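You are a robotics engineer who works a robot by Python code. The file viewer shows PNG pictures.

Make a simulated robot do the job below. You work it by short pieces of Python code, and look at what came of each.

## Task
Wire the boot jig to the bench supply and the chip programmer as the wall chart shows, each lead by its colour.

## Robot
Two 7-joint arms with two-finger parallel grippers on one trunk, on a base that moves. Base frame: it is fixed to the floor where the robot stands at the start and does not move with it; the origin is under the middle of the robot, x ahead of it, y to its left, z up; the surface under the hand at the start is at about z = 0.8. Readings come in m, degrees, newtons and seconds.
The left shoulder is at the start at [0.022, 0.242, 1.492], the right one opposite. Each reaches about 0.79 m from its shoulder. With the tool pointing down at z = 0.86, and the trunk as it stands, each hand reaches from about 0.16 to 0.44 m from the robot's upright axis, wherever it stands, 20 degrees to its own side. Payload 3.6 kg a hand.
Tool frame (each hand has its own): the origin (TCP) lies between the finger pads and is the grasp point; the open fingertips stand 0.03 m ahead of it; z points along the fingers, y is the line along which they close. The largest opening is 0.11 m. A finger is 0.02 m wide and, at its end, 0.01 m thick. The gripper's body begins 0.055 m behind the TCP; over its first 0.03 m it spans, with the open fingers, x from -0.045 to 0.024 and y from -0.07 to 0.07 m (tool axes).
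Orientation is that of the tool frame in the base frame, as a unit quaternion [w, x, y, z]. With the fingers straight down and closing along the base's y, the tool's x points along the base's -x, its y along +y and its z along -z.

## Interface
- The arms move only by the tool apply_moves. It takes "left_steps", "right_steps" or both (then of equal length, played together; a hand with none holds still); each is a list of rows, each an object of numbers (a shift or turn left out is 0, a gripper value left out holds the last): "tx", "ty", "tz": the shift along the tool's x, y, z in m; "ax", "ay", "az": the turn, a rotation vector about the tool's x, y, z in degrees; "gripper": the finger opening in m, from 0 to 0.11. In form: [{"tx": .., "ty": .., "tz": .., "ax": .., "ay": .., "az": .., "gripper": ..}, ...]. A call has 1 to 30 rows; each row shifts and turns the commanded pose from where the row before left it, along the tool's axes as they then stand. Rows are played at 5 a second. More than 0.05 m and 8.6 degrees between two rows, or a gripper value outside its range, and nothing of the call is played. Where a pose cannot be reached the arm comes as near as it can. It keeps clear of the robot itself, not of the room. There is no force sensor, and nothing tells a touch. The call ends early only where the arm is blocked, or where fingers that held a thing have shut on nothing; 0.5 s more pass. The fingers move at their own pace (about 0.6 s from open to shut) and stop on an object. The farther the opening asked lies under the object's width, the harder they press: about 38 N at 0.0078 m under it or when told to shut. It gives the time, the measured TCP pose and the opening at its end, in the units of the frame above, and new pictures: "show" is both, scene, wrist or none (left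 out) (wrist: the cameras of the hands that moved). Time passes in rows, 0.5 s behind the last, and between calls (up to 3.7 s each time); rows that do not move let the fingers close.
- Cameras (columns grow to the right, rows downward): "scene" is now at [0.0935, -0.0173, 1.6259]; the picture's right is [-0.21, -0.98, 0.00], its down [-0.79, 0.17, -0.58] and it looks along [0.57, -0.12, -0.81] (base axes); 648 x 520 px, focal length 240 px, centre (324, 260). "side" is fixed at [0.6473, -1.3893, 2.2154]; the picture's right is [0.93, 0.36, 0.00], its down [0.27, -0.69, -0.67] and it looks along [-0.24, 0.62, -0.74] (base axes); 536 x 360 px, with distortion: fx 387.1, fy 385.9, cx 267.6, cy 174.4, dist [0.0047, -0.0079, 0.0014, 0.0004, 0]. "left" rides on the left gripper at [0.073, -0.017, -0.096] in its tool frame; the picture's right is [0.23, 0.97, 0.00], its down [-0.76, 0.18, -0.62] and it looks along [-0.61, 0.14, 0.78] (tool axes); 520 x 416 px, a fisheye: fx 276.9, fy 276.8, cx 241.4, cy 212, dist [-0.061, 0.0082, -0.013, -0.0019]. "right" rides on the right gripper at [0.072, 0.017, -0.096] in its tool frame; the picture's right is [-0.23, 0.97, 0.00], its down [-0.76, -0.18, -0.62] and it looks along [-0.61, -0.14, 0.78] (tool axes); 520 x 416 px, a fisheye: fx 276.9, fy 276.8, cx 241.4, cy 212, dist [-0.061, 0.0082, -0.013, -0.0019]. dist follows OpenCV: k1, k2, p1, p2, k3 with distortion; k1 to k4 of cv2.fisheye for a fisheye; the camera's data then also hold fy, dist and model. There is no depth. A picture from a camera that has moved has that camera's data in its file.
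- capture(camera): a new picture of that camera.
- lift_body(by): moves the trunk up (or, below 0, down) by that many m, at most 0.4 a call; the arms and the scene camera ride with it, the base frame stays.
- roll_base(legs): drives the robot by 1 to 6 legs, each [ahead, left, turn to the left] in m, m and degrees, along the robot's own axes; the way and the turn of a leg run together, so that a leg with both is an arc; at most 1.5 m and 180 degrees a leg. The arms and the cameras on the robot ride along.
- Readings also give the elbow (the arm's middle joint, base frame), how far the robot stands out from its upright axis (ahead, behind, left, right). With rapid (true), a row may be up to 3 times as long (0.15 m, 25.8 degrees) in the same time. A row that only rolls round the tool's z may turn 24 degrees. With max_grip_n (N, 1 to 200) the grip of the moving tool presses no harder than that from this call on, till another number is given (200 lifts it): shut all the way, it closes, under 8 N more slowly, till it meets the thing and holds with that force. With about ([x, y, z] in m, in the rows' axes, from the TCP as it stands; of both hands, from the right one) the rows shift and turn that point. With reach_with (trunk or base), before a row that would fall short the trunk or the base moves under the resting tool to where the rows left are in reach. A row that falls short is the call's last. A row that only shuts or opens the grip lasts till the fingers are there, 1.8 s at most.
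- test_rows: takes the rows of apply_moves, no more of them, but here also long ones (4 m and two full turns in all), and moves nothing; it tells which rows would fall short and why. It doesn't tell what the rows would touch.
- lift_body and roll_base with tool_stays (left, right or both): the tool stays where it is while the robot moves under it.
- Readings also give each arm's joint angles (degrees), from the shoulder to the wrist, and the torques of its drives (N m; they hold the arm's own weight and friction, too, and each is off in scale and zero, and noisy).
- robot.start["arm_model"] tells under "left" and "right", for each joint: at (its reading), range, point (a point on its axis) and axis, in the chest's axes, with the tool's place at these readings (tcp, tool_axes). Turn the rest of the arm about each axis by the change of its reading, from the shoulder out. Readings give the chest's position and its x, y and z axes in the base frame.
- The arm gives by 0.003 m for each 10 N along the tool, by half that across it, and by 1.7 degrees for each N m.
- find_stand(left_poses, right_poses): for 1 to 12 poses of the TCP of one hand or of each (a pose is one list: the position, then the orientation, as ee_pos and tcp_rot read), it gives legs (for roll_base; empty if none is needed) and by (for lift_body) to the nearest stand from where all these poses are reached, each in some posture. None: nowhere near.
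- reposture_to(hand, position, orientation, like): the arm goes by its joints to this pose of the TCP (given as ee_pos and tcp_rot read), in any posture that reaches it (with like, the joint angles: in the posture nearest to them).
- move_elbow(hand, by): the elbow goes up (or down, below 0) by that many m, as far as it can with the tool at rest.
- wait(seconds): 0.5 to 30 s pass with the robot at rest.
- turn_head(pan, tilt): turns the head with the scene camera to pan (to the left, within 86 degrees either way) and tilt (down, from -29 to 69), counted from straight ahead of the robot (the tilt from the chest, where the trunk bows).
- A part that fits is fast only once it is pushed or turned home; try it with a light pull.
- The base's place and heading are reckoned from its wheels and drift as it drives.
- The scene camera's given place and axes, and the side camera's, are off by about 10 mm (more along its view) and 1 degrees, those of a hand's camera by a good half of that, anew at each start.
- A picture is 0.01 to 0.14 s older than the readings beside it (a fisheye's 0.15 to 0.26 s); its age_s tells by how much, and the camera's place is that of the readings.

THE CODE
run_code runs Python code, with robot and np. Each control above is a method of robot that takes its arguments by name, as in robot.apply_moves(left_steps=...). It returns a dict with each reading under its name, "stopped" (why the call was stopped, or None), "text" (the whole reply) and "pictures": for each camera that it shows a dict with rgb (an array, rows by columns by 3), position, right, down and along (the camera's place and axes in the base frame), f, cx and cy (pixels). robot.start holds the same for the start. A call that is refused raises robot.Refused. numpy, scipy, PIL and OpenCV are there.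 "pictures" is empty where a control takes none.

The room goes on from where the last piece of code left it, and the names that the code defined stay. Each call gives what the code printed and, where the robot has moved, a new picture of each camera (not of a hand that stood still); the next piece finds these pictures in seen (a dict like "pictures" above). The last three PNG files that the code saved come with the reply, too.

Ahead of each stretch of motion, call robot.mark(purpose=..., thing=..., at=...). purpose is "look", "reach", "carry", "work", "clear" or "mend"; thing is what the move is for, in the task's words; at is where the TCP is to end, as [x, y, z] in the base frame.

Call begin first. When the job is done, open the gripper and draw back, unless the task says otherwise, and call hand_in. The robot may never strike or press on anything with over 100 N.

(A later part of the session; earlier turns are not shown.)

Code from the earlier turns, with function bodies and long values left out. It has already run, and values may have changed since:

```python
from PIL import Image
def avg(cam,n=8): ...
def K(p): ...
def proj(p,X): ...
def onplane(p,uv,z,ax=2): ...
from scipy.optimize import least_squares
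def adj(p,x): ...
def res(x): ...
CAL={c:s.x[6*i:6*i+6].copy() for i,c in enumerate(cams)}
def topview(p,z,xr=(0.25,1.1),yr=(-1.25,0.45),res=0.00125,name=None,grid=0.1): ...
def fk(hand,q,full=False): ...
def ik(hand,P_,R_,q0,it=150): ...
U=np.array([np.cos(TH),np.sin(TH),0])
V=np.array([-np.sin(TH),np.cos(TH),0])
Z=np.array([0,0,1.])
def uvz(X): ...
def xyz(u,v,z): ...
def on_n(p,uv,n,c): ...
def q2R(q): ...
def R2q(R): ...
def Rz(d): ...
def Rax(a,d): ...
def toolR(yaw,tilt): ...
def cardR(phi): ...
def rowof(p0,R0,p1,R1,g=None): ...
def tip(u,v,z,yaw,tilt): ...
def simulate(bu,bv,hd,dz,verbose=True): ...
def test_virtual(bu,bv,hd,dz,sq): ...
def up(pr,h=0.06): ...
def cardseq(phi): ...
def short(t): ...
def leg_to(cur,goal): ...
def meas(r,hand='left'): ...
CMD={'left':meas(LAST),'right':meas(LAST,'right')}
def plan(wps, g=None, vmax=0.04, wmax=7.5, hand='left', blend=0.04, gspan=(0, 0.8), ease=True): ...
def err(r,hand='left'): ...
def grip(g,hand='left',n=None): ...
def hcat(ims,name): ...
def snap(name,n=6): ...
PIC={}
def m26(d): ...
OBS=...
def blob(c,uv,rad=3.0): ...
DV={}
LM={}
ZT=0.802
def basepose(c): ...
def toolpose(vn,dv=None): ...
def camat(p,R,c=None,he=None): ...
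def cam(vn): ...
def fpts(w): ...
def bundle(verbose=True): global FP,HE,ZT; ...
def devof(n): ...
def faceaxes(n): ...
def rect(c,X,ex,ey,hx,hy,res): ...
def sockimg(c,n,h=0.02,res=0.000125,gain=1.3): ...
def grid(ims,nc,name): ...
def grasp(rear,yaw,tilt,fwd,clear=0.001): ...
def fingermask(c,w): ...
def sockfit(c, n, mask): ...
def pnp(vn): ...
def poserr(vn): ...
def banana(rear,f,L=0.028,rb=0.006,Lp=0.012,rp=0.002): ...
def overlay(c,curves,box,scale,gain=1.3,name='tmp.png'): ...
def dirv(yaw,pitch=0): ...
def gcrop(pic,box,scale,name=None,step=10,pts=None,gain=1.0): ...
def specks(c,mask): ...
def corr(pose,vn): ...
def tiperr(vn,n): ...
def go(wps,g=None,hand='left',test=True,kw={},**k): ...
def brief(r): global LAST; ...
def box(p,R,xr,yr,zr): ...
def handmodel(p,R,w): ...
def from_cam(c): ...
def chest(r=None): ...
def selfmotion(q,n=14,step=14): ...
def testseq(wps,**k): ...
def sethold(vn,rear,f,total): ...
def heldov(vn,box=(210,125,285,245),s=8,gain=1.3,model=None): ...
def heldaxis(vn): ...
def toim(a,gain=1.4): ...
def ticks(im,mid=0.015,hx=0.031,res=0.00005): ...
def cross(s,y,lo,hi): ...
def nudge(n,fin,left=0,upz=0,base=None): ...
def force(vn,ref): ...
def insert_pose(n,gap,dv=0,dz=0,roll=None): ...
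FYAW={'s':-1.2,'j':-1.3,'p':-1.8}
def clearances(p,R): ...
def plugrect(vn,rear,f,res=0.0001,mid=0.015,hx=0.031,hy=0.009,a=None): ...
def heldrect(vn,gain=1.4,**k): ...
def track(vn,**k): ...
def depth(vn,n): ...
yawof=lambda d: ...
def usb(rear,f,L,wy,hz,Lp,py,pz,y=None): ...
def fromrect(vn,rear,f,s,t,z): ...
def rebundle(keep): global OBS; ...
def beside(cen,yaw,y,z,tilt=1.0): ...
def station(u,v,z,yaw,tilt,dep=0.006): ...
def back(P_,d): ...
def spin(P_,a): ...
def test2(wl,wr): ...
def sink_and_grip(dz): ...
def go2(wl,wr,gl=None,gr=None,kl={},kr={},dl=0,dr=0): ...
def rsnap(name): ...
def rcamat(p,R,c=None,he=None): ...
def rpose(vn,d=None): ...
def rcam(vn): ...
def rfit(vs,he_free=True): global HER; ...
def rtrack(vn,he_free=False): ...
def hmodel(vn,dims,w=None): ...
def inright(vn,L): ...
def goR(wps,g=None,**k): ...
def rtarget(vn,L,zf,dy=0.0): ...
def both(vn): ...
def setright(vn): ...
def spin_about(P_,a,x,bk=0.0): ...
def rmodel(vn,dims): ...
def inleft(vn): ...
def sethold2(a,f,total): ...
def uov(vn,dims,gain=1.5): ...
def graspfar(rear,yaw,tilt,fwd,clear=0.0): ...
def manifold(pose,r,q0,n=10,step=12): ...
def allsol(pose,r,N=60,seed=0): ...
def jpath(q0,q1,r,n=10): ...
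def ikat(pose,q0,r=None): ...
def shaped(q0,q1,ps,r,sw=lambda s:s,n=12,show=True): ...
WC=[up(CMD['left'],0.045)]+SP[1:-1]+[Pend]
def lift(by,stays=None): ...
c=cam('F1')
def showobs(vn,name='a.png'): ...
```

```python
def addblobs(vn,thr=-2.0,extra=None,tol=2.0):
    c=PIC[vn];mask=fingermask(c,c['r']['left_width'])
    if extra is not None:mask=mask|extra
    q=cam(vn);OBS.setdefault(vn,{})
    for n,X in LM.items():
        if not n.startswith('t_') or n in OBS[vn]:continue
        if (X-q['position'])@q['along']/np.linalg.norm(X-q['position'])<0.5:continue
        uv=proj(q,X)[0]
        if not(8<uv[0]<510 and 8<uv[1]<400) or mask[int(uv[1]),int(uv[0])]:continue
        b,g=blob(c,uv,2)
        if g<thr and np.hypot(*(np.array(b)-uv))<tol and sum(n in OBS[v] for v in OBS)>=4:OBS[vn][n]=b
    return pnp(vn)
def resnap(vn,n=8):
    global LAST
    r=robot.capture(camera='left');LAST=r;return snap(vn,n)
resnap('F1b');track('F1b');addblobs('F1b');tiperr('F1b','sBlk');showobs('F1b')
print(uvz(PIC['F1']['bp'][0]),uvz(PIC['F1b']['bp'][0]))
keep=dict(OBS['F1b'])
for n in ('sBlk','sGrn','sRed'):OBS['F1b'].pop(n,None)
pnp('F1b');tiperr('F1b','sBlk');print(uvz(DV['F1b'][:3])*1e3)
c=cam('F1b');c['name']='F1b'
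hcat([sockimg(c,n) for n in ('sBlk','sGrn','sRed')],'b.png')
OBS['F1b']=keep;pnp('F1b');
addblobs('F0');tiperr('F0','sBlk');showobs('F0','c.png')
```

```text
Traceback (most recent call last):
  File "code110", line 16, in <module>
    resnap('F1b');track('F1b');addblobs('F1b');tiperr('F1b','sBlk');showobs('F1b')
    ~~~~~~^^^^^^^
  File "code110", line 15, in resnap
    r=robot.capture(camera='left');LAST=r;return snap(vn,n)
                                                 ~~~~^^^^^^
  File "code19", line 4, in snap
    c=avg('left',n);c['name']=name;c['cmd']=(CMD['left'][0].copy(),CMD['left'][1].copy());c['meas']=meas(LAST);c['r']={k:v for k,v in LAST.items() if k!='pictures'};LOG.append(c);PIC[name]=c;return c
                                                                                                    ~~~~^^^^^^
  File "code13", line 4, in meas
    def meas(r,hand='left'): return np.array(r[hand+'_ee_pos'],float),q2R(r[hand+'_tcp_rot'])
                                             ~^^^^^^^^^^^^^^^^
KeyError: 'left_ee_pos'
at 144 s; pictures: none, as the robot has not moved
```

```python
LAST=PIC['F1']['r']
snap('F1b',8);track('F1b');addblobs('F1b');tiperr('F1b','sBlk');showobs('F1b')
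print(uvz(PIC['F1']['bp'][0]),uvz(PIC['F1b']['bp'][0]),uvz(PIC['F1b']['meas'][0]))
keep=dict(OBS['F1b'])
for n in ('sBlk','sGrn','sRed'):OBS['F1b'].pop(n,None)
pnp('F1b');tiperr('F1b','sBlk');print(uvz(DV['F1b'][:3])*1e3)
c=cam('F1b');c['name']='F1b'
hcat([sockimg(c,n) for n in ('sBlk','sGrn','sRed')],'b.png')
OBS['F1b']=keep;pnp('F1b');
addblobs('F0');tiperr('F0','sBlk');showobs('F0','c.png')
```

```text
F1b tracked 13 ['sBlk', 'sGrn', 'sRed']
F1b tip in -54.5 left 0.24 up 2.28 mm; yaw 0.09 pitch 0.10 roll -0.35
sBlk [0.8   0.272] [-0.3 -0.1] | sGrn [0.799 0.226] [-0.  -0.1] | sRed [0.798 0.181] [0.1 0. ] | t_g [0.669 0.115] [-0.1 -0.1] | t_21 [0.707 0.237] [ 0.5 -0. ] | t_26 [0.763 0.188] [ 0.  -0.1] | t_44 [0.763 0.203] [-0.1  0.1] | t_64 [ 0.669 -0.061] [-0.5 -0.1] | t_124 [0.658 0.355] [0.1 0. ] | t_125 [0.778 0.186] [-0.  -0.2] | t_126 [0.755 0.32 ] [-0.1  0. ] | t_127 [0.787 0.18 ] [-0.  -0.1] | t_128 [0.667 0.317] [-0. -0.] | t_20 [0.763 0.081] [-0.1  0.2] | t_34 [0.733 0.273] [0.8 0.3] | t_38 [0.768 0.049] [-0.1  0.1] | t_40 [0.704 0.085] [-0.3  0.1] | t_45 [ 0.78  -0.011] [-1.5 -0.8] | t_46 [0.782 0.134] [0.4 1.6] | t_48 [0.738 0.097] [ 0.1 -0.1] | t_54 [0.745 0.204] [ 0.  -0.3] | t_76 [ 0.534 -0.141] [-1.5  1.1] | t_80 [ 0.609 -0.074] [0.6 0.5] | t_112 [ 0.588 -0.073] [ 0.3 -0. ] | 
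DV [2.35 0.49 0.13] [-0.07  0.07  0.03]
[0.7083 0.2733 0.8669] [0.7083 0.2733 0.8669] [0.7098 0.2738 0.8671]
F1b tip in -54.5 left 0.14 up 2.26 mm; yaw 0.07 pitch 0.08 roll -0.32
[2.3932 0.382  0.1327]
F0 tip in -55.9 left -0.48 up 57.62 mm; yaw 0.04 pitch -0.03 roll -0.48
sBlk [0.8   0.272] [-0.4 -0.1] | sRed [0.798 0.181] [0.1 0. ] | t_g [0.669 0.115] [ 0.  -0.2] | t_21 [0.707 0.237] [ 0.1 -0.1] | t_26 [0.763 0.188] [ 0.1 -0. ] | t_30 [0.582 0.337] [0.2 0.1] | t_34 [0.733 0.273] [ 0.5 -0. ] | t_44 [0.763 0.203] [-0. -0.] | t_64 [ 0.669 -0.061] [-0.5 -0.1] | t_124 [0.658 0.355] [0.  0.1] | t_125 [0.778 0.186] [ 1.5 -0.4] | t_b [0.689 0.031] [-0.2  0.2] | t_d [ 0.749 -0.129] [-0.2  0.2] | t_20 [0.763 0.081] [0.  0.1] | t_23 [0.686 0.164] [-0.3  0. ] | t_40 [0.704 0.085] [0.2 0. ] | t_42 [0.743 0.011] [-0.4  0. ] | t_43 [0.776 0.141] [-0.   0.1] | t_45 [ 0.78  -0.011] [-1.1 -1.2] | t_48 [0.738 0.097] [-0.  -0.1] | t_54 [0.745 0.204] [ 0.1 -0.4] | t_65 [ 0.619 -0.033] [-0.3  0.1] | t_66 [0.678 0.02 ] [0.2 0.9] | t_82 [ 0.534 -0.156] [1.1 0.1] | t_99 [ 0.558 -0.087] [0.5 1.1] | 
DV [ 1.21 -0.47 -0.  ] [-0.12  0.11 -0.05]
at 144 s; pictures: a.png, b.png, c.png
```

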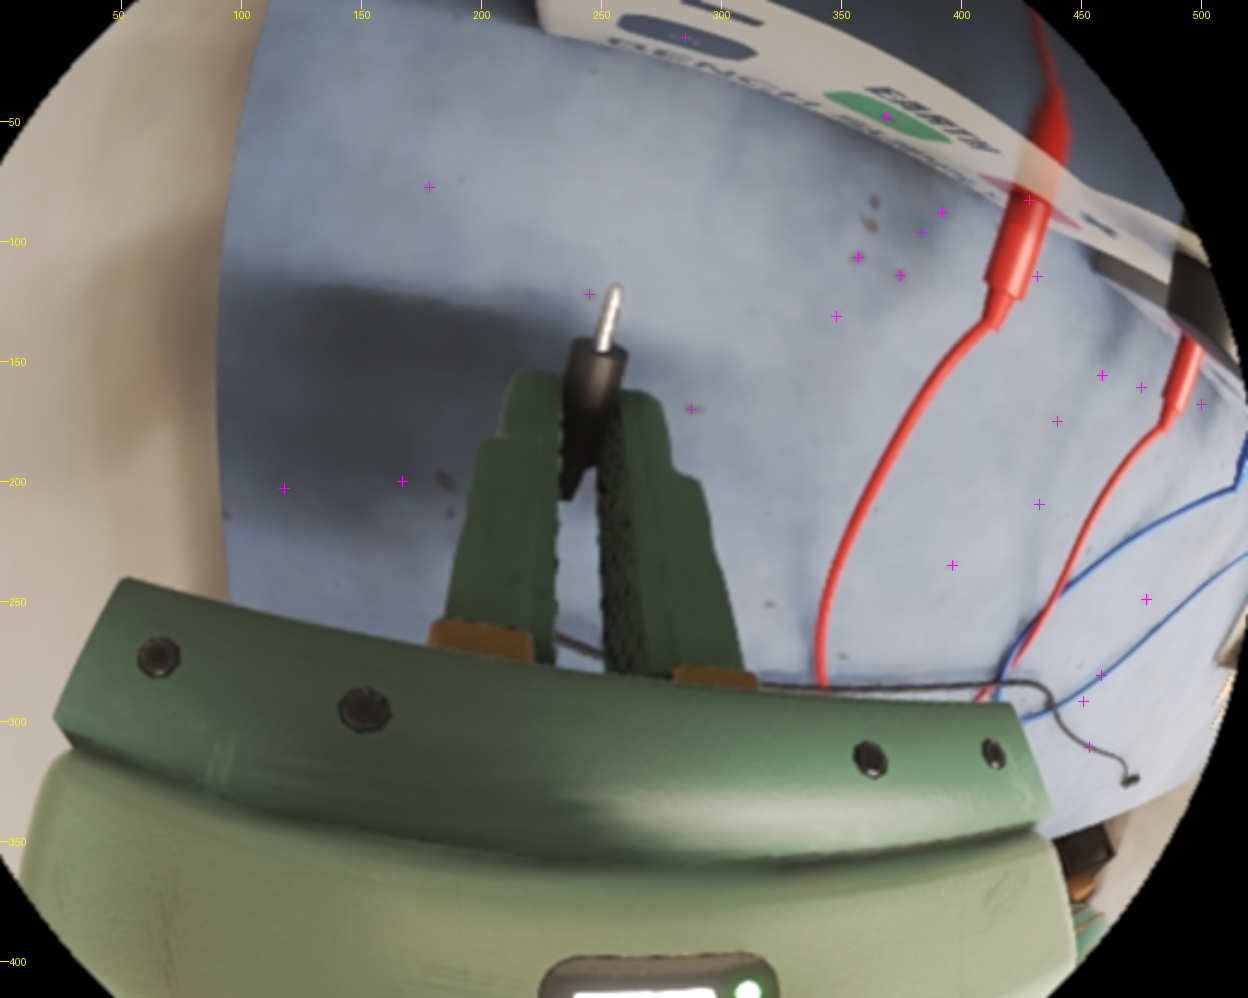

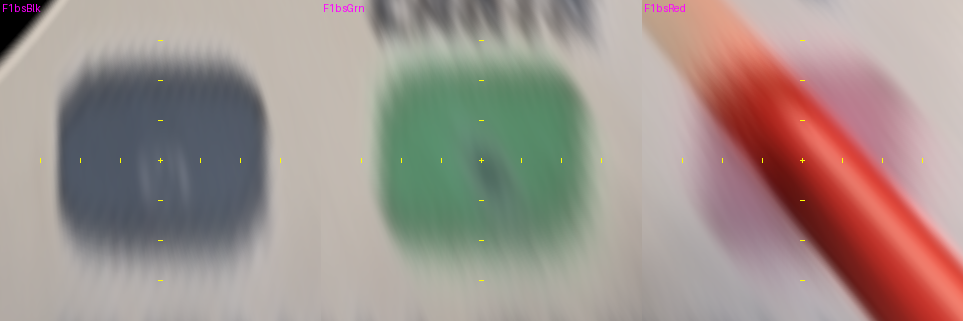

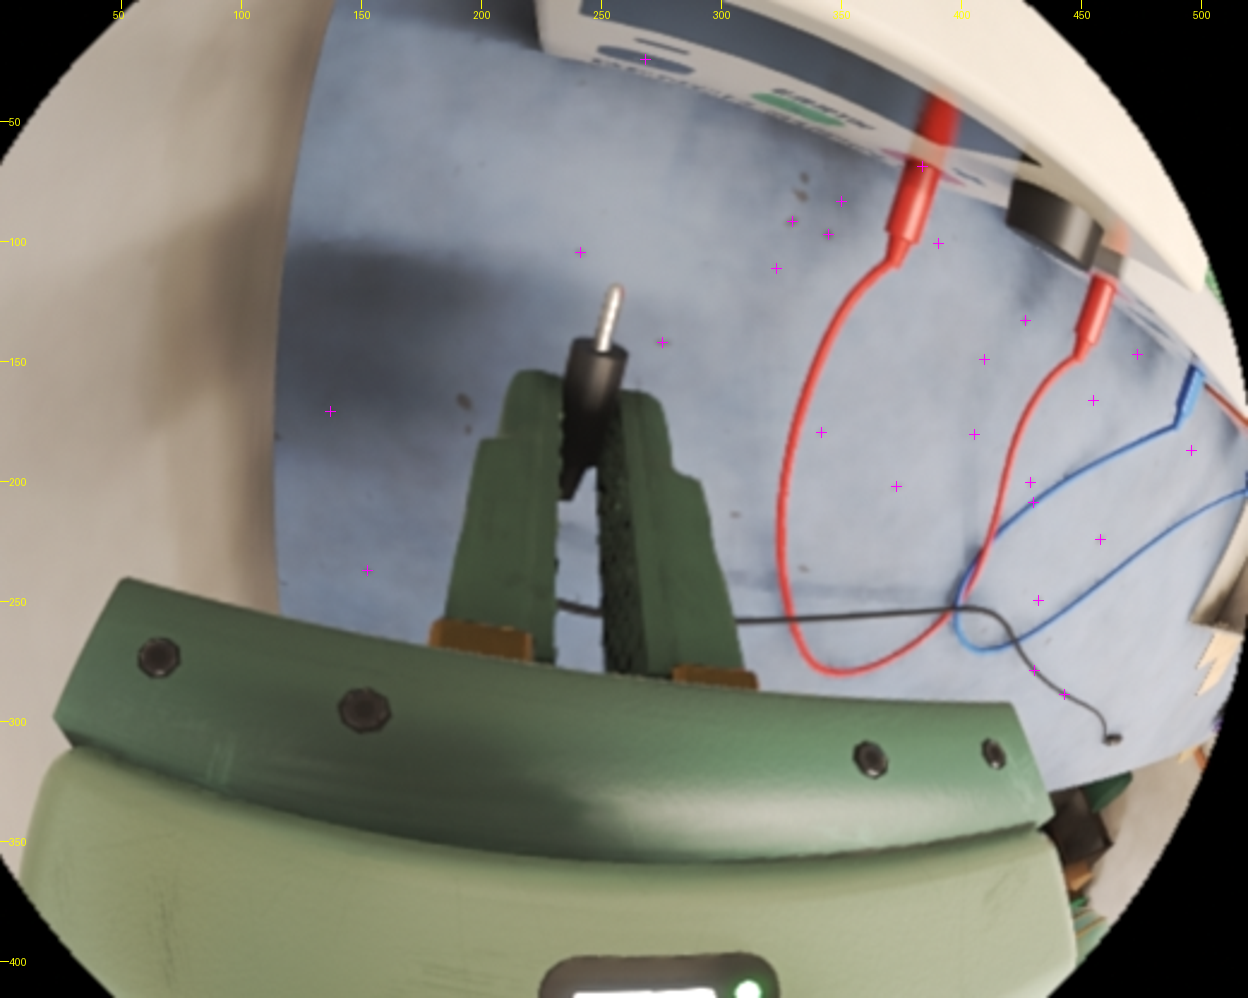

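```python
c=cam('F1b');print('camera',uvz(c['position']))
REL={}
for i,uv in enumerate([(185,199),(187,213),(288,170),(320,251),(351,273),(140,243),(118,203),(167,200),(396,235),(432,210),(439,176),(477,249)]):
    b,g=blob(PIC['F1b'],uv,2);REL['r_%d'%i]=onplane(c,b,ZT)[0];print(i,np.round(b,1),round(g,1),np.round(uvz(REL['r_%d'%i]),3))
P=nudge('sBlk',48.5,-0.3,-1.5)
robot.mark(purpose='carry',thing='black lead, first plug to supply minus',at=[float(x) for x in P[0]])
go([P],vmax=.014)
snap('F2',8)
DV['F2']=0.5*(DV['F0']+DV['F1b']);tiperr('F2','sBlk')
c=cam('F2');gcrop(c,(0,0,520,416),2.4,'a.png',50,proj(c,list(REL.values())),1.2)
```

```text
camera [0.773  0.2911 0.9696]
0 [184.7 199.7] -10.7 [0.67  0.304 0.799]
1 [187.1 213.4] -7.2 [0.659 0.301 0.799]
2 [287.4 170.2] -13.9 [0.706 0.238 0.799]
3 [320.1 251.5] -13.9 [0.641 0.187 0.799]
4 [350.7 273.1] -12.0 [0.619 0.143 0.799]
5 [139.8 242.8] -1.3 [0.622 0.338 0.799]
6 [118.2 203.2] -2.7 [0.658 0.356 0.799]
7 [167.2 200.4] -2.5 [0.667 0.317 0.799]
8 [396.5 235. ] -7.1 [0.669 0.115 0.799]
9 [432.8 209.7] -4.7 [0.704 0.084 0.799]
10 [440. 175.] -5.2 [0.738 0.097 0.799]
11 [477.3 249.2] -7.1 [ 0.668 -0.063  0.799]
t 145.7 stopped None w 0.0107 q [-2.8, 91.1, -54.3, 52.2, -46.9, 48.3, -47.7] tau [3.58, 17.37, 1.75, -5.65, 0.3, -0.29, 0.17] elbow [0.55 0.15 1.24]
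  rows 6 tcp uvz [0.7589 0.2726 0.8644] err mm/deg [ 0.239   0.4359 -0.9484] [-0.4593  0.0093 -0.2401]
F2 tip in -6.0 left -0.72 up -0.34 mm; yaw -0.28 pitch -0.10 roll -0.53
at 146 s; pictures: scene, left, side, a.png
```

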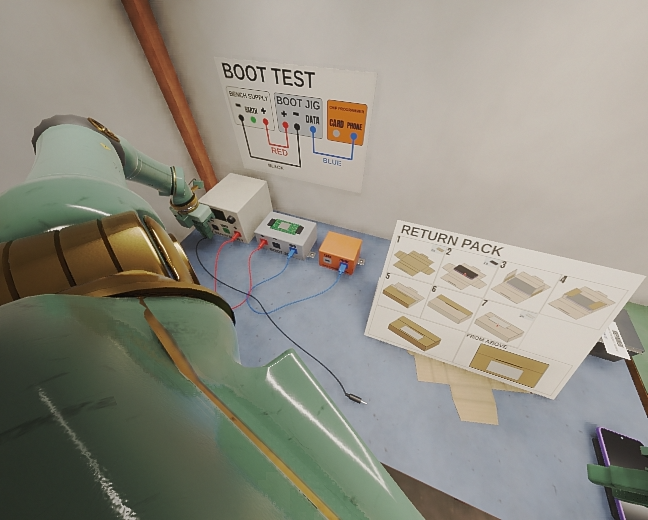

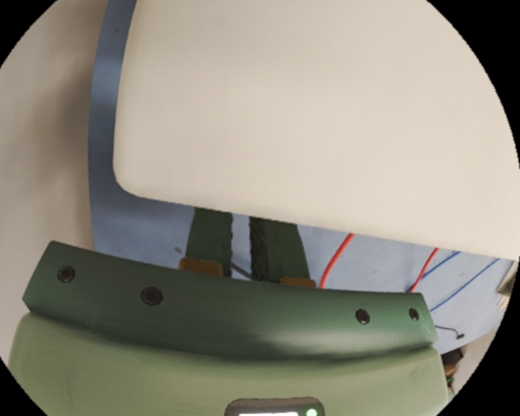

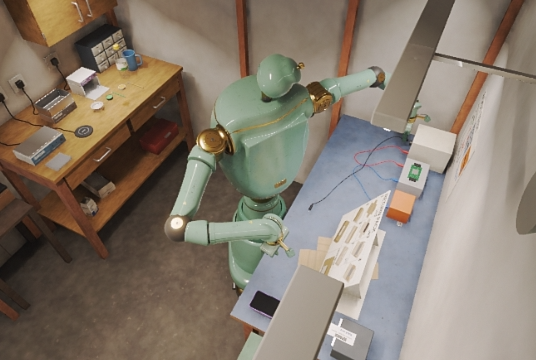

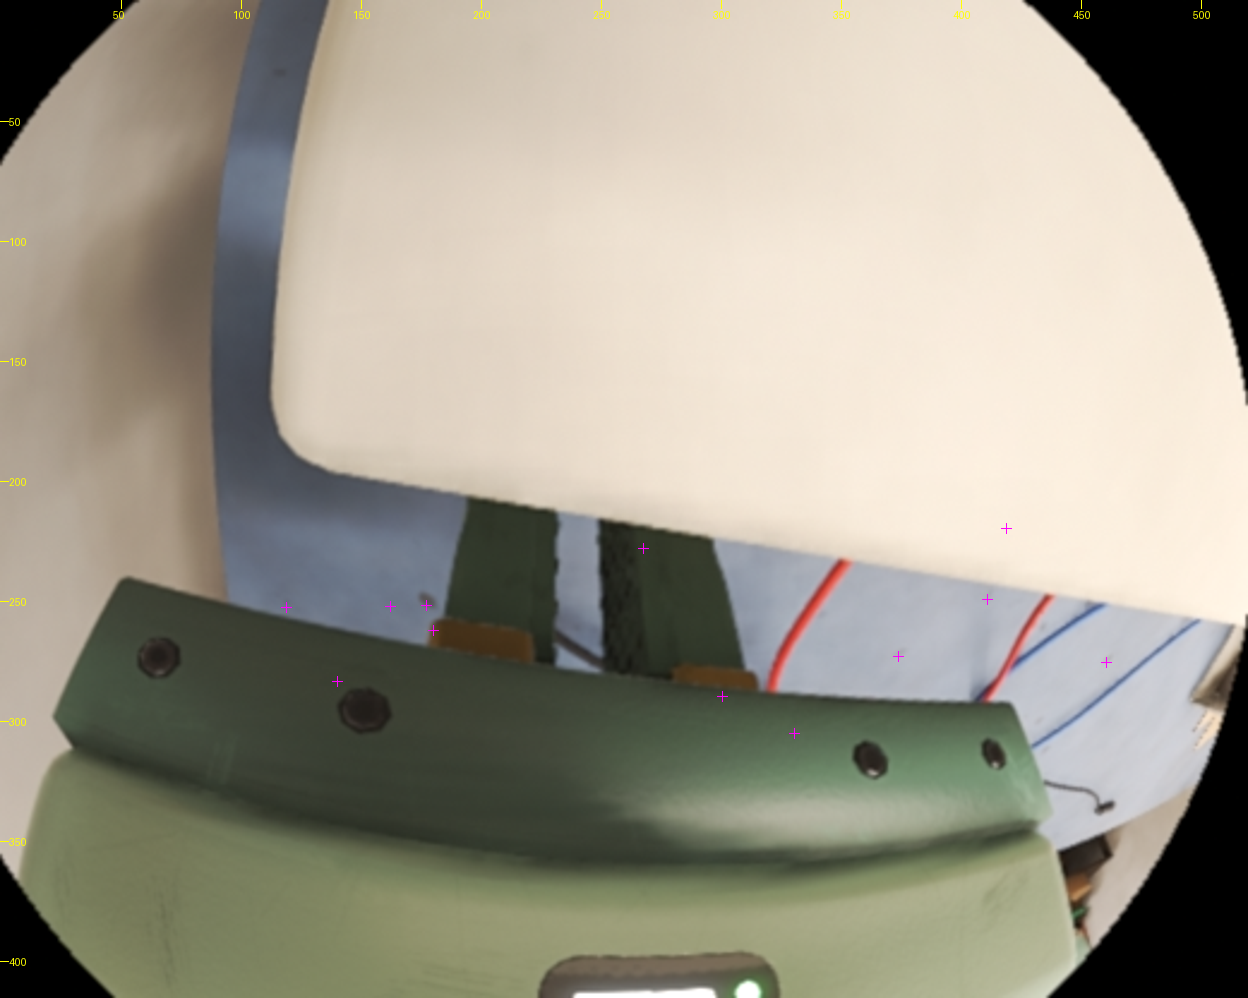

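```python
def walledge(vn,rows):
    im=PIC[vn]['rgbf'];out=[]
    for v in rows:
        a=im[v-1:v+2,70:125].mean(0);d=(a[:,2]-a[:,0])/a.mean(1);i=np.nonzero(d>0.03)[0][0]
        lo,hi=a[i-4],a[i+3];t=((a-lo)@(hi-lo))/((hi-lo)@(hi-lo));out.append((70+i+3+0.5-np.clip(t[i-4:i+4],-.2,1.2).sum(),v))
    return np.array(out)
e1=onplane(cam('F1b'),walledge('F1b',range(20,240,6)),ZT);E1=np.array([uvz(x) for x in e1]);wl=np.polyfit(E1[:,0],E1[:,1],1);print('wall',wl,np.std(E1[:,1]-np.polyval(wl,E1[:,0])))
def reltrack(vn,names,prior=None,rows=range(20,240,6)):
    prior=0.5*(DV['F0']+DV['F1b']) if prior is None else prior
    DV.setdefault(vn,prior.copy());q=cam(vn);ob={}
    for n in names:
        b,g=blob(PIC[vn],proj(q,REL[n])[0],3);ob[n]=(b,g)
    X=np.array([REL[n] for n in ob]);uv=np.array([o[0] for o in ob.values()]);sg=np.array([0.2 if o[1]<-4 else 0.6 for o in ob.values()])[:,None];we=walledge(vn,rows)
    def f(d):
        q=camat(*toolpose(vn,d),PIC[vn]);E=np.array([uvz(x) for x in onplane(q,we,ZT)])
        return np.r_[((proj(q,X)-uv)/sg).ravel(),(E[:,1]-np.polyval(wl,E[:,0]))/0.0005,(d[:3]-prior[:3])/0.0007,np.degrees(d[3:]-prior[3:])/0.1]
    s=least_squares(f,DV[vn],loss='soft_l1',f_scale=2,x_scale=0.001,diff_step=None);DV[vn]=s.x
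    print({n:(np.round(proj(cam(vn),REL[n])[0]-o[0],1).tolist(),round(float(o[1]),1)) for n,o in ob.items()},'sd',np.round(np.sqrt(np.diag(np.linalg.inv(s.jac.T@s.jac)))[:3]*1e3,2))
    print('DV',np.round(uvz(DV[vn][:3])*1e3,2),np.round(np.degrees(uvz(DV[vn][3:])),2));tiperr(vn,'sBlk')
reltrack('F2',['r_0','r_6','r_7','r_8','r_9','r_11'])
for vn in ('F0','F1b','F2'):
    c=PIC[vn];p,R=toolpose(vn);print(vn,'tracked - tcp reading',np.round(uvz(p-c['meas'][0])*1e3,2),' - cam reading',np.round(uvz(p-(2*c['bp'][0]-c['meas'][0]))*1e3,2))
```

```text
wall [-0.0254  0.3968] 0.00011203601979334196
{'r_0': ([0.4, -0.1], -19.6), 'r_6': ([-0.2, 1.2], -0.4), 'r_7': ([-0.4, -0.3], -1.6), 'r_8': ([-0.0, -0.2], -5.6), 'r_9': ([-0.3, 2.3], -10.7), 'r_11': ([0.2, -0.1], -6.2)} sd [0.23 0.21 0.21]
DV [-0.92 -0.26  0.28] [-0.07  0.09 -0.02]
F2 tip in -8.7 left -1.04 up -0.13 mm; yaw -0.29 pitch -0.10 roll -0.50
F0 tracked - tcp reading [ 0.56 -1.12 -0.71]  - cam reading [1.86 0.19 0.71]
F1b tracked - tcp reading [ 0.82 -0.   -0.04]  - cam reading [3.88 0.98 0.3 ]
F2 tracked - tcp reading [-2.4  -0.73  0.38]  - cam reading [0.56 0.21 0.18]
at 146 s; pictures: none, as the robot has not moved
```

```python
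pr=np.r_[0.0003*U,0.5*(DV['F0']+DV['F1b'])[3:]]
reltrack('F2',['r_0','r_7','r_8','r_11'],pr)
from scipy.ndimage import gaussian_filter
ims=[]
for vn in ('F1b','F2'):
    a=rect(cam(vn),xyz(0.69,0.15,ZT),-V,-U,0.25,0.05,0.0004);g=np.log(a.mean(2)+5);g=g-gaussian_filter(g,25);ims.append(Image.fromarray(np.clip(128+g*900,0,255).astype(np.uint8)).convert('RGB'))
grid(ims,1,'a.png')
s=adj(avg('scene',12),CAL['scene']);gcrop(s,(180,200,250,260),14,'b.png',10,proj(s,[LM['sBlk'],LM['sGrn'],LM['sRed']]),1.3)
```

```text
{'r_0': ([0.3, 0.1], -19.6), 'r_7': ([-0.5, -0.1], -1.6), 'r_8': ([-0.2, -0.1], -5.6), 'r_11': ([0.1, 0.0], -6.2)} sd [0.24 0.22 0.23]
DV [-0.67 -0.3   0.3 ] [-0.06  0.11 -0.01]
F2 tip in -8.5 left -1.06 up -0.12 mm; yaw -0.28 pitch -0.12 roll -0.49
at 146 s; pictures: a.png, b.png
```

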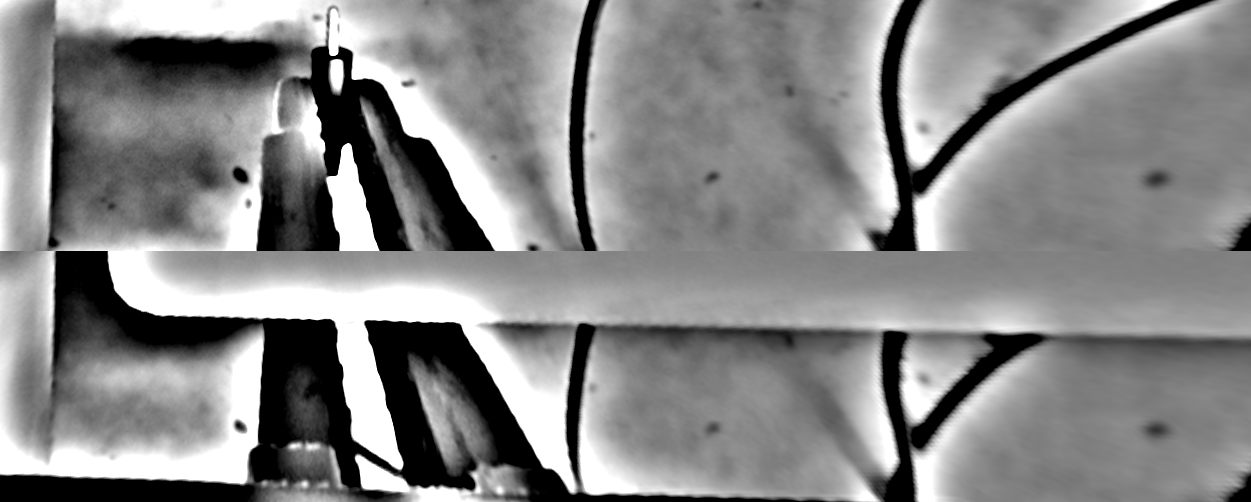

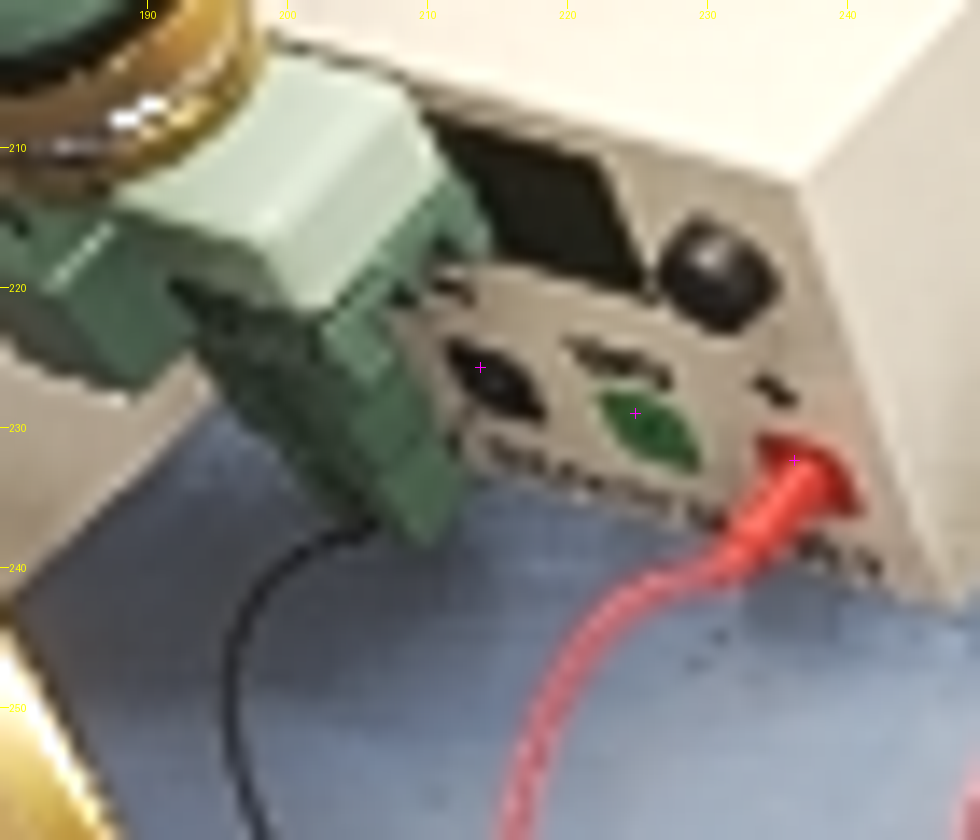

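```python
def edgepts(vn,cols,rows):
    g=PIC[vn]['rgbf'];g=g[...,0]-0.6*g[...,2];F=[];L=[]
    def cr(a):
        a=np.convolve(a,[.25,.5,.25],'same');d=np.diff(a);i=d[2:-2].argmin()+2;return i+0.5+0.5*(d[i-1]-d[i+1])/(d[i-1]-2*d[i]+d[i+1])
    for u in cols:F.append((u,150+cr(g[150:310,u-2:u+3].mean(1))))
    for v in rows:L.append((150-cr(g[v-2:v+3,150:96:-1].mean(0)),v))
    return np.array(F),np.array(L)
ZTOP=0.935
def topedges(vn):
    F,L=edgepts(vn,[150,160,170,180,310,320,330,370,385,400],range(60,160,10));n,a=faceaxes('sBlk')
    f=(onplane(cam(vn),F,ZTOP)-LM['sBlk'])@n;l=(onplane(cam(vn),L,ZTOP)-LM['sBlk'])@a
    print(vn,'front edge',np.round(f*1e3,2),'left edge',np.round(np.median(l)*1e3,2));return np.median(f),np.median(l)
TE=topedges('F2')
go([nudge('sBlk',6.0,0.9,0.0)],vmax=.006)
snap('F3',8);DV['F3']=DV['F2'].copy()
def byedges(vn):
    f,l=topedges(vn);n,a=faceaxes('sBlk');DV[vn][:3]+=(TE[0]-f)*n+(TE[1]-l)*a;tiperr(vn,'sBlk')
byedges('F3')
reltrack('F3',['r_0','r_8','r_11'],pr);topedges('F3');force('F3','F2')
```

```text
F2 front edge [ -1.46  -1.48  -1.46  -1.42  -1.42 -14.49  -1.4  -14.61 -14.71 -14.73] left edge 30.36
t 146.8 stopped None w 0.0107 q [-1.6, 89.8, -52.8, 50.1, -50.6, 50.4, -47.3] tau [3.25, 17.45, 1.85, -5.22, 0.25, -0.22, 0.23] elbow [0.56 0.15 1.23]
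  rows 3 tcp uvz [0.7646 0.273  0.8647] err mm/deg [-0.0908  0.049  -0.6484] [-0.4531  0.0095 -0.3543]
F3 front edge [-5.01 -5.01 -5.   -5.   -5.06 -9.01 -9.   -5.   -9.3  -4.98] left edge 30.75
F3 tip in 1.1 left -0.65 up 0.33 mm; yaw -0.40 pitch -0.08 roll -0.48
{'r_0': ([0.0, 0.3], -25.0), 'r_8': ([-0.3, -0.1], -13.8), 'r_11': ([1.1, -0.9], -8.1)} sd [0.32 0.33 0.31]
DV [ 1.51 -1.25 -0.35] [0.21 0.27 0.38]
F3 tip in -0.4 left -0.81 up -0.42 mm; yaw -0.00 pitch -0.24 roll -0.21
F3 front edge [-2.21 -2.18 -2.17 -2.14 -1.95 -5.78 -5.75 -1.75 -5.87 -1.64] left edge 29.65
  push N (u,v,z) [-0.4 -0.3  0.1] lag mm [ 2.1 -1.  -0.2]
at 147 s; pictures: scene, left, side
```

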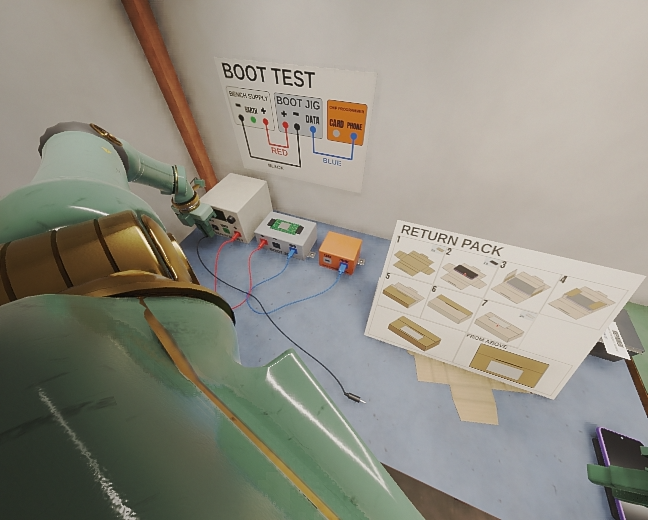

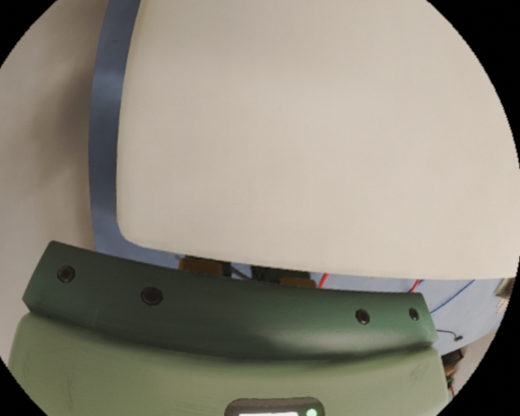

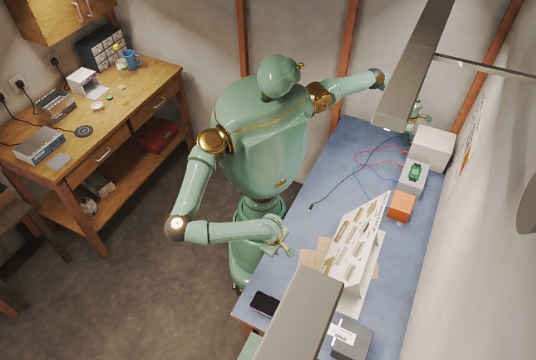

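```python
ZTOP=0.9385
def edgepts(vn,cols,rows):
    g=PIC[vn]['rgbf'];g=g[...,0]-0.8*g[...,2];F=[];L=[]
    def cr(a):
        a=np.convolve(a,[.25,.5,.25],'same');d=np.diff(a);i=np.nonzero(a[2:-2]<a[2:8].mean()-25)[0][0]+2;i=i-2+d[i-2:i+2].argmin();return i+0.5+0.5*(d[i-1]-d[i+1])/(d[i-1]-2*d[i]+d[i+1])
    for u in cols:F.append((u,215+cr(g[215:380,u-1:u+2].mean(1))))
    for v in rows:L.append((150-cr(g[v-2:v+3,150:96:-1].mean(0)),v))
    return np.array(F),np.array(L)
def topedges(vn):
    F,L=edgepts(vn,[442,448,466,472,478],range(70,160,10));n,a=faceaxes('sBlk')
    f=(onplane(cam(vn),F,ZTOP)-LM['sBlk'])@n;l=(onplane(cam(vn),L,ZTOP)-LM['sBlk'])@a
    print(vn,'front edge',np.round(f*1e3,2),'left edge',np.round(np.median(l)*1e3,2));return np.median(f),np.median(l)
TE=topedges('F2');DV['F3']=DV['F2'].copy();byedges('F3');print(PIC['F3'].get('age_s'))
robot.mark(purpose='work',thing='black lead, first plug into supply minus',at=[float(x) for x in nudge('sBlk',15)[0]])
go([nudge('sBlk',7.0,0.3,0.0)],vmax=.005)
snap('F4',8);DV['F4']=DV['F2'].copy();tiperr('F4','sBlk')
try:byedges('F4')
except Exception as e:print(e)
force('F4','F3')
```

```text
F2 front edge [0.79 0.83 0.85 0.83 0.85] left edge 28.99
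F3 front edge [-1.76 -1.79 -1.82 -1.86 -1.77] left edge 29.43
F3 tip in 0.1 left -0.70 up 0.33 mm; yaw -0.40 pitch -0.08 roll -0.48
0.184
t 147.6 stopped None w 0.0107 q [0.6, 87.9, -51.2, 47.3, -55.8, 53.4, -47.0] tau [4.41, 17.62, 3.33, -6.21, 0.22, -0.69, 0.26] elbow [0.55 0.15 1.22]
  rows 3 tcp uvz [0.769  0.2723 0.8653] err mm/deg [-2.7173 -0.833  -0.0484] [-0.5711  0.1202 -0.3609]
F4 tip in 2.1 left -0.68 up -0.05 mm; yaw -0.39 pitch -0.19 roll -0.61
F4 front edge [-1.15 -1.23 -1.17 -1.19 -1.22] left edge 28.77
F4 tip in 4.1 left -0.47 up -0.05 mm; yaw -0.39 pitch -0.19 roll -0.61
  push N (u,v,z) [ 3.2  1.1 -0.5] lag mm [-2.9  0.1 -0.3]
at 148 s; pictures: scene, left, side
```

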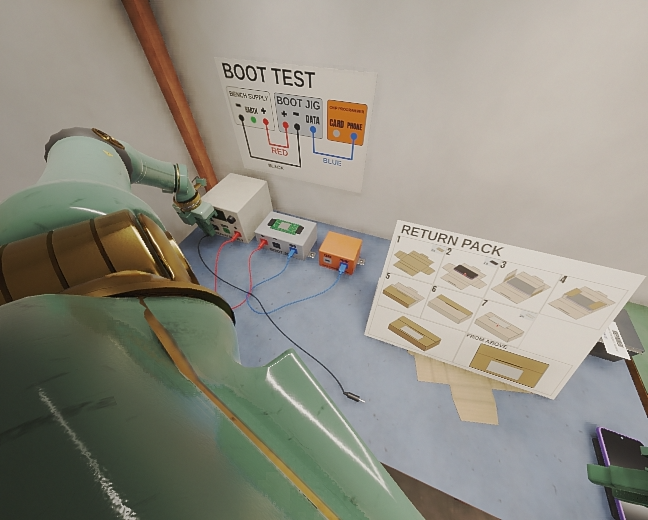

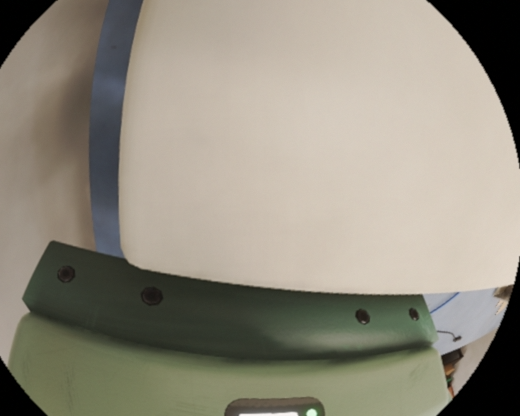

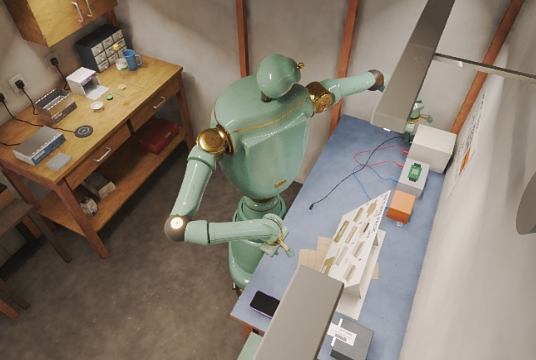

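```python
def topedges(vn):
    F,L=edgepts(vn,[442,448,466,472,478] if vn in('F2','F3') else [240,260,280,300,330,390,445,466],range(70,160,10));n,a=faceaxes('sBlk')
    f=(onplane(cam(vn),F,ZTOP)-LM['sBlk'])@n;l=(onplane(cam(vn),L,ZTOP)-LM['sBlk'])@a
    print(vn,'front edge',np.round(f*1e3,2),'left edge',np.round(np.median(l)*1e3,2));return np.median(f),np.median(l)
def chk(vn):
    snap(vn,8);DV[vn]=DV['F2'].copy();tiperr(vn,'sBlk')
    try:byedges(vn)
    except Exception as e:print(e)
    force(vn,'F3')
go([nudge('sBlk',8.0,0.0,0.0)],vmax=.006);chk('F5')
```

```text
t 148.7 stopped None w 0.0107 q [4.1, 85.5, -49.7, 43.6, -61.9, 57.4, -47.4] tau [5.54, 18.99, 3.87, -6.57, 0.32, -1.32, 0.29] elbow [0.55 0.14 1.21]
  rows 3 tcp uvz [0.7766 0.2728 0.865 ] err mm/deg [-3.0352 -0.1074 -0.3484] [-0.5749  0.2345 -0.3612]
F5 tip in 9.3 left -0.70 up 0.19 mm; yaw -0.42 pitch -0.39 roll -0.61
F5 front edge [-2.44 -2.48 -2.43 -2.44 -2.53 -2.47 -2.37 -2.34] left edge 28.72
F5 tip in 12.5 left -0.43 up 0.19 mm; yaw -0.42 pitch -0.39 roll -0.61
  push N (u,v,z) [ 6.5  2.4 -0.5] lag mm [-2.5  0.1  0. ]
at 149 s; pictures: scene, left, side
```

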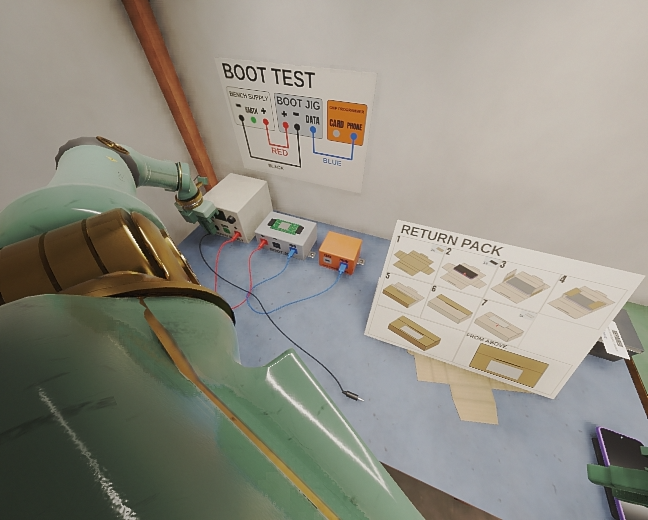

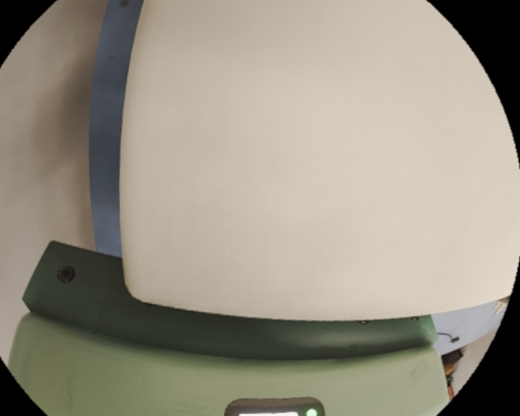

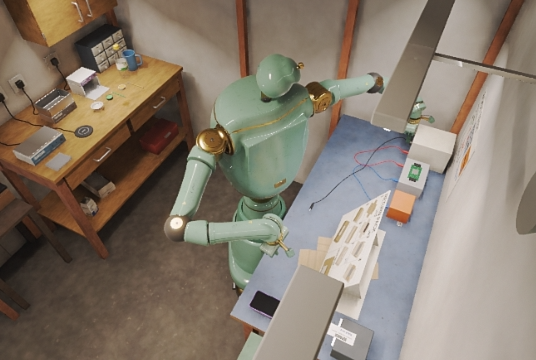

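```python
go([nudge('sBlk',6.5,0.0,0.0)],vmax=.005);chk('F6')
s=adj(avg('scene',12),CAL['scene']);gcrop(s,(170,180,250,260),12,'b.png',10,None,1.3)
```

```text
t 149.5 stopped None w 0.0107 q [6.7, 84.1, -49.3, 41.4, -66.3, 60.1, -47.4] tau [9.69, 20.34, 7.69, -6.69, 1.17, -2.51, 0.19] elbow [0.55 0.14 1.2 ]
  rows 3 tcp uvz [0.778  0.2722 0.8642] err mm/deg [-8.1787 -0.5577 -1.1484] [-0.591   0.9212 -0.4776]
F6 tip in 10.6 left -0.98 up -0.44 mm; yaw -0.47 pitch -1.01 roll -0.66
F6 front edge [-2.   -2.02 -2.01 -2.13 -2.16 -2.26 -2.22 -2.37] left edge 28.35
F6 tip in 13.5 left -0.34 up -0.44 mm; yaw -0.47 pitch -1.01 roll -0.66
  push N (u,v,z) [16.7  1.7 -0.2] lag mm [-7.7  0.3 -0.2]
at 149 s; pictures: scene, side, b.png
```

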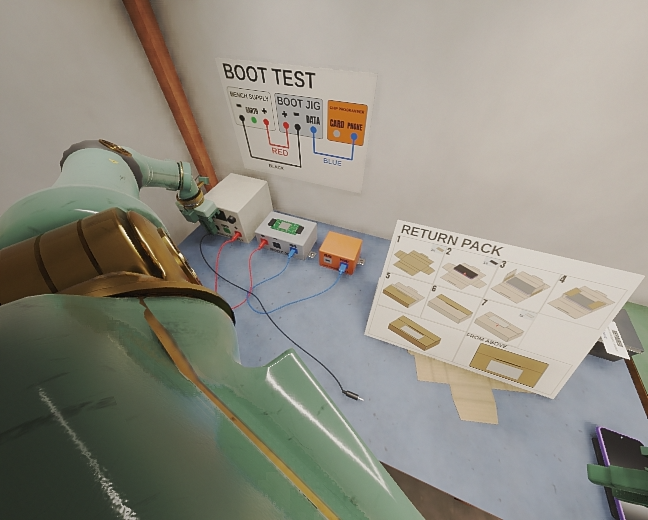

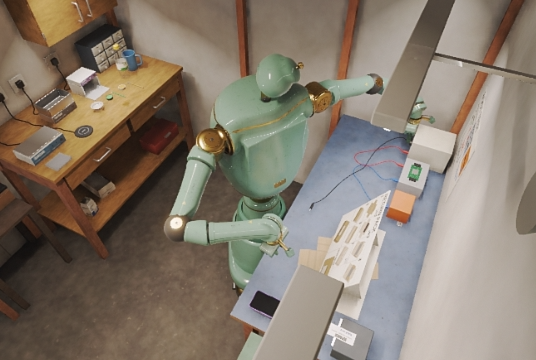

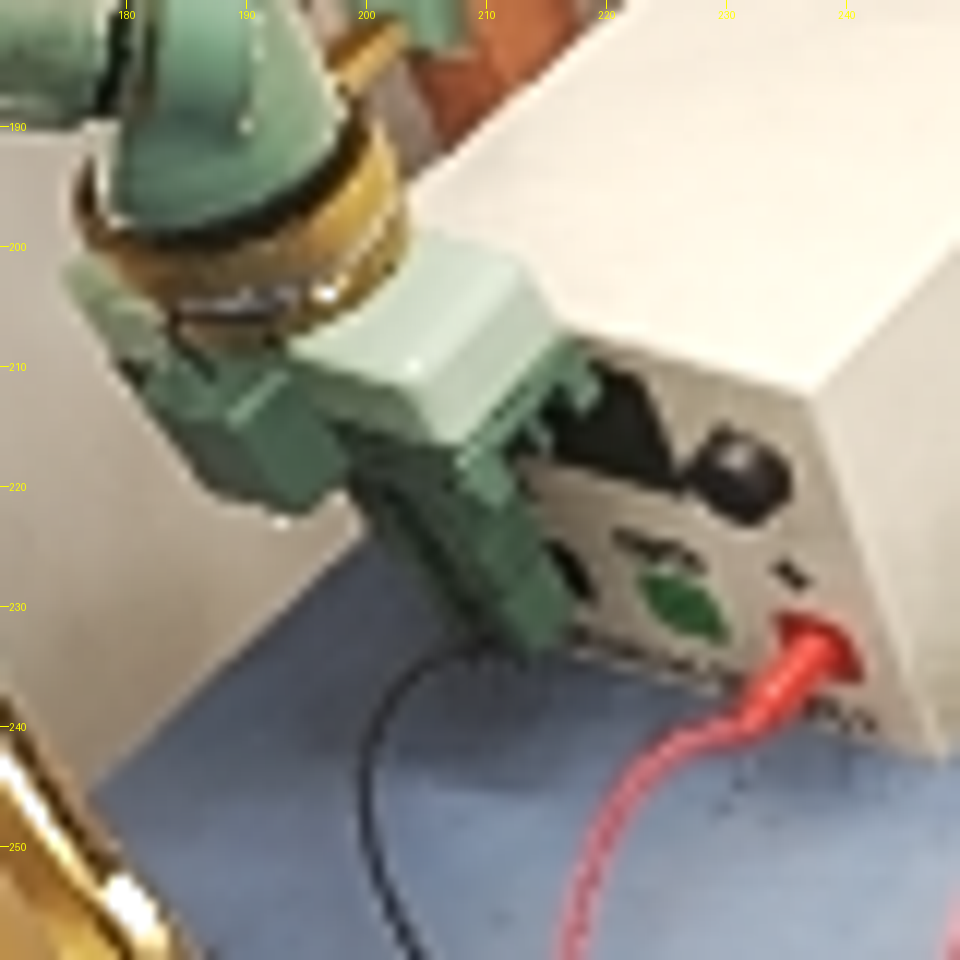

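```python
def lever(vn,ref):
    r1,r0=PIC[vn]['r'],PIC[ref]['r'];pc,A=chest(r1);p,R,pts,axs=fk('left',r1['left_joint angles'],True);dt=np.array(r1['left_joint torques'])-r0['left_joint torques'];w=1/np.array([.6,.6,.4,.4,.12,.12,.1])
    for z in (-0.06,-0.03,0,0.025,0.05):
        J=np.cross(axs,p+z*R[:,2]-pts)*w[:,None];F=np.linalg.lstsq(J,dt*w,rcond=None)[0];print(z,np.round(uvz(A@F),1),round(float(((J@F-dt*w)**2).sum()),1),end=' | ')
    print()
lever('F6','F3');lever('E5','E2')
P=nudge('sBlk',-7.7-2.6,0.0,0.0)
robot.mark(purpose='work',thing='black lead at supply minus (light pull)',at=[float(x) for x in P[0]])
go([P],vmax=.008);chk('F7')
```

```text
-0.06 [26.2  4.2 -3.2] 5.5 | -0.03 [21.8  2.9 -1.8] 7.7 | 0 [18.7  2.1 -0.8] 10.8 | 0.025 [16.7  1.7 -0.2] 13.6 | 0.05 [15.1  1.4  0.2] 16.3 | 
-0.06 [35.6 -6.9 -6.7] 20.6 | -0.03 [30.4 -5.3 -4.5] 6.8 | 0 [26.3 -4.2 -2.7] 7.0 | 0.025 [23.6 -3.6 -1.5] 12.0 | 0.05 [21.3 -3.1 -0.4] 19.1 | 
t 150.4 stopped None w 0.0107 q [2.7, 86.3, -49.8, 44.8, -59.7, 55.6, -47.1] tau [2.36, 17.4, 1.29, -5.32, -0.06, -0.17, 0.14] elbow [0.56 0.14 1.21]
  rows 3 tcp uvz [0.7775 0.2722 0.8638] err mm/deg [ 1.6209 -0.8161 -1.5484] [-0.5574 -0.1083 -0.4744]
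F7 tip in 10.6 left -1.29 up -0.49 mm; yaw -0.45 pitch 0.00 roll -0.59
F7 front edge [-1.92 -1.94 -2.04 -1.99 -1.95 -2.16 -2.16 -2.25] left edge 28.07
F7 tip in 13.5 left -0.37 up -0.49 mm; yaw -0.45 pitch 0.00 roll -0.59
  push N (u,v,z) [-1.5  1.  -0.3] lag mm [ 2.1  0.1 -0.9]
at 150 s; pictures: scene, side
```

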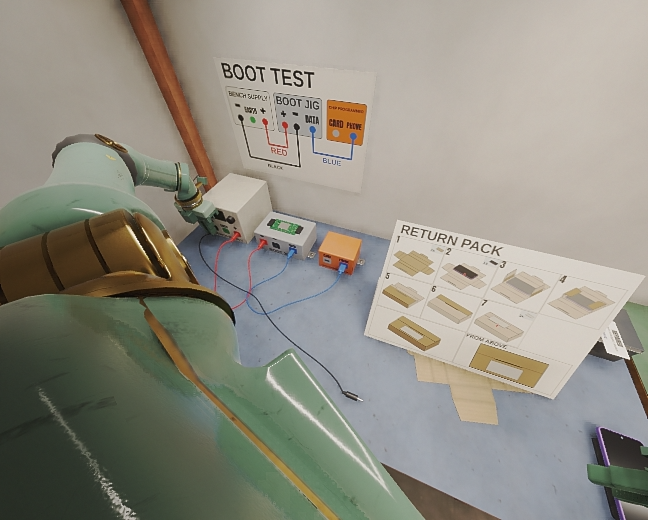

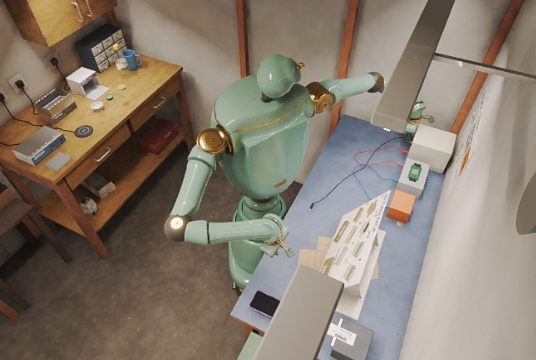

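```python
W=[nudge('sBlk',-7,0,20),nudge('sBlk',-58,-5,28)]
robot.mark(purpose='clear',thing='black lead at supply minus',at=[float(x) for x in W[-1][0]])
grip(0.023)
go(W,vmax=.02,blend=.012)
snap('F8',8);track('F8');addblobs('F8')
n=dirv(FYAW['s'])
grid([ticks(toim(plugrect('F8',LM[k]-0.026*n,n,res=0.00005),1.5)) for k in ('sBlk','sRed')],1,'a.png')
s=adj(avg('scene',8),CAL['scene']);SK1=s;rsnap('K2');c=rcam('K2')
hcat([gcrop(s,(330,375,380,420),12,None,10,None,1.3),gcrop(c,(55,145,105,190),12,None,10,None,1.3)],'b.png')
```

```text
t 150.9 stopped None w 0.0224 q [2.0, 86.7, -50.0, 45.3, -58.5, 55.0, -47.2] tau [4.27, 17.6, 1.94, -5.05, 0.13, -0.15, 0.22] elbow [0.55 0.14 1.21]
  err [-1.2799  0.24   -0.5484] [-0.5574 -0.1083 -0.4744]
t 153.1 stopped None w 0.0224 q [-0.4, 102.9, -70.7, 68.8, -23.7, 37.2, -55.4] tau [2.6, 16.16, 0.88, -5.58, 0.11, -0.19, 0.21] elbow [0.55 0.14 1.3 ]
  rows 6 tcp uvz [0.7172 0.2689 0.8916] err mm/deg [-0.529  -0.2895 -1.7484] [-0.5574 -0.1083 -0.4744]
F8 tracked 7 []
at 153 s; pictures: scene, left, side, a.png, b.png
```

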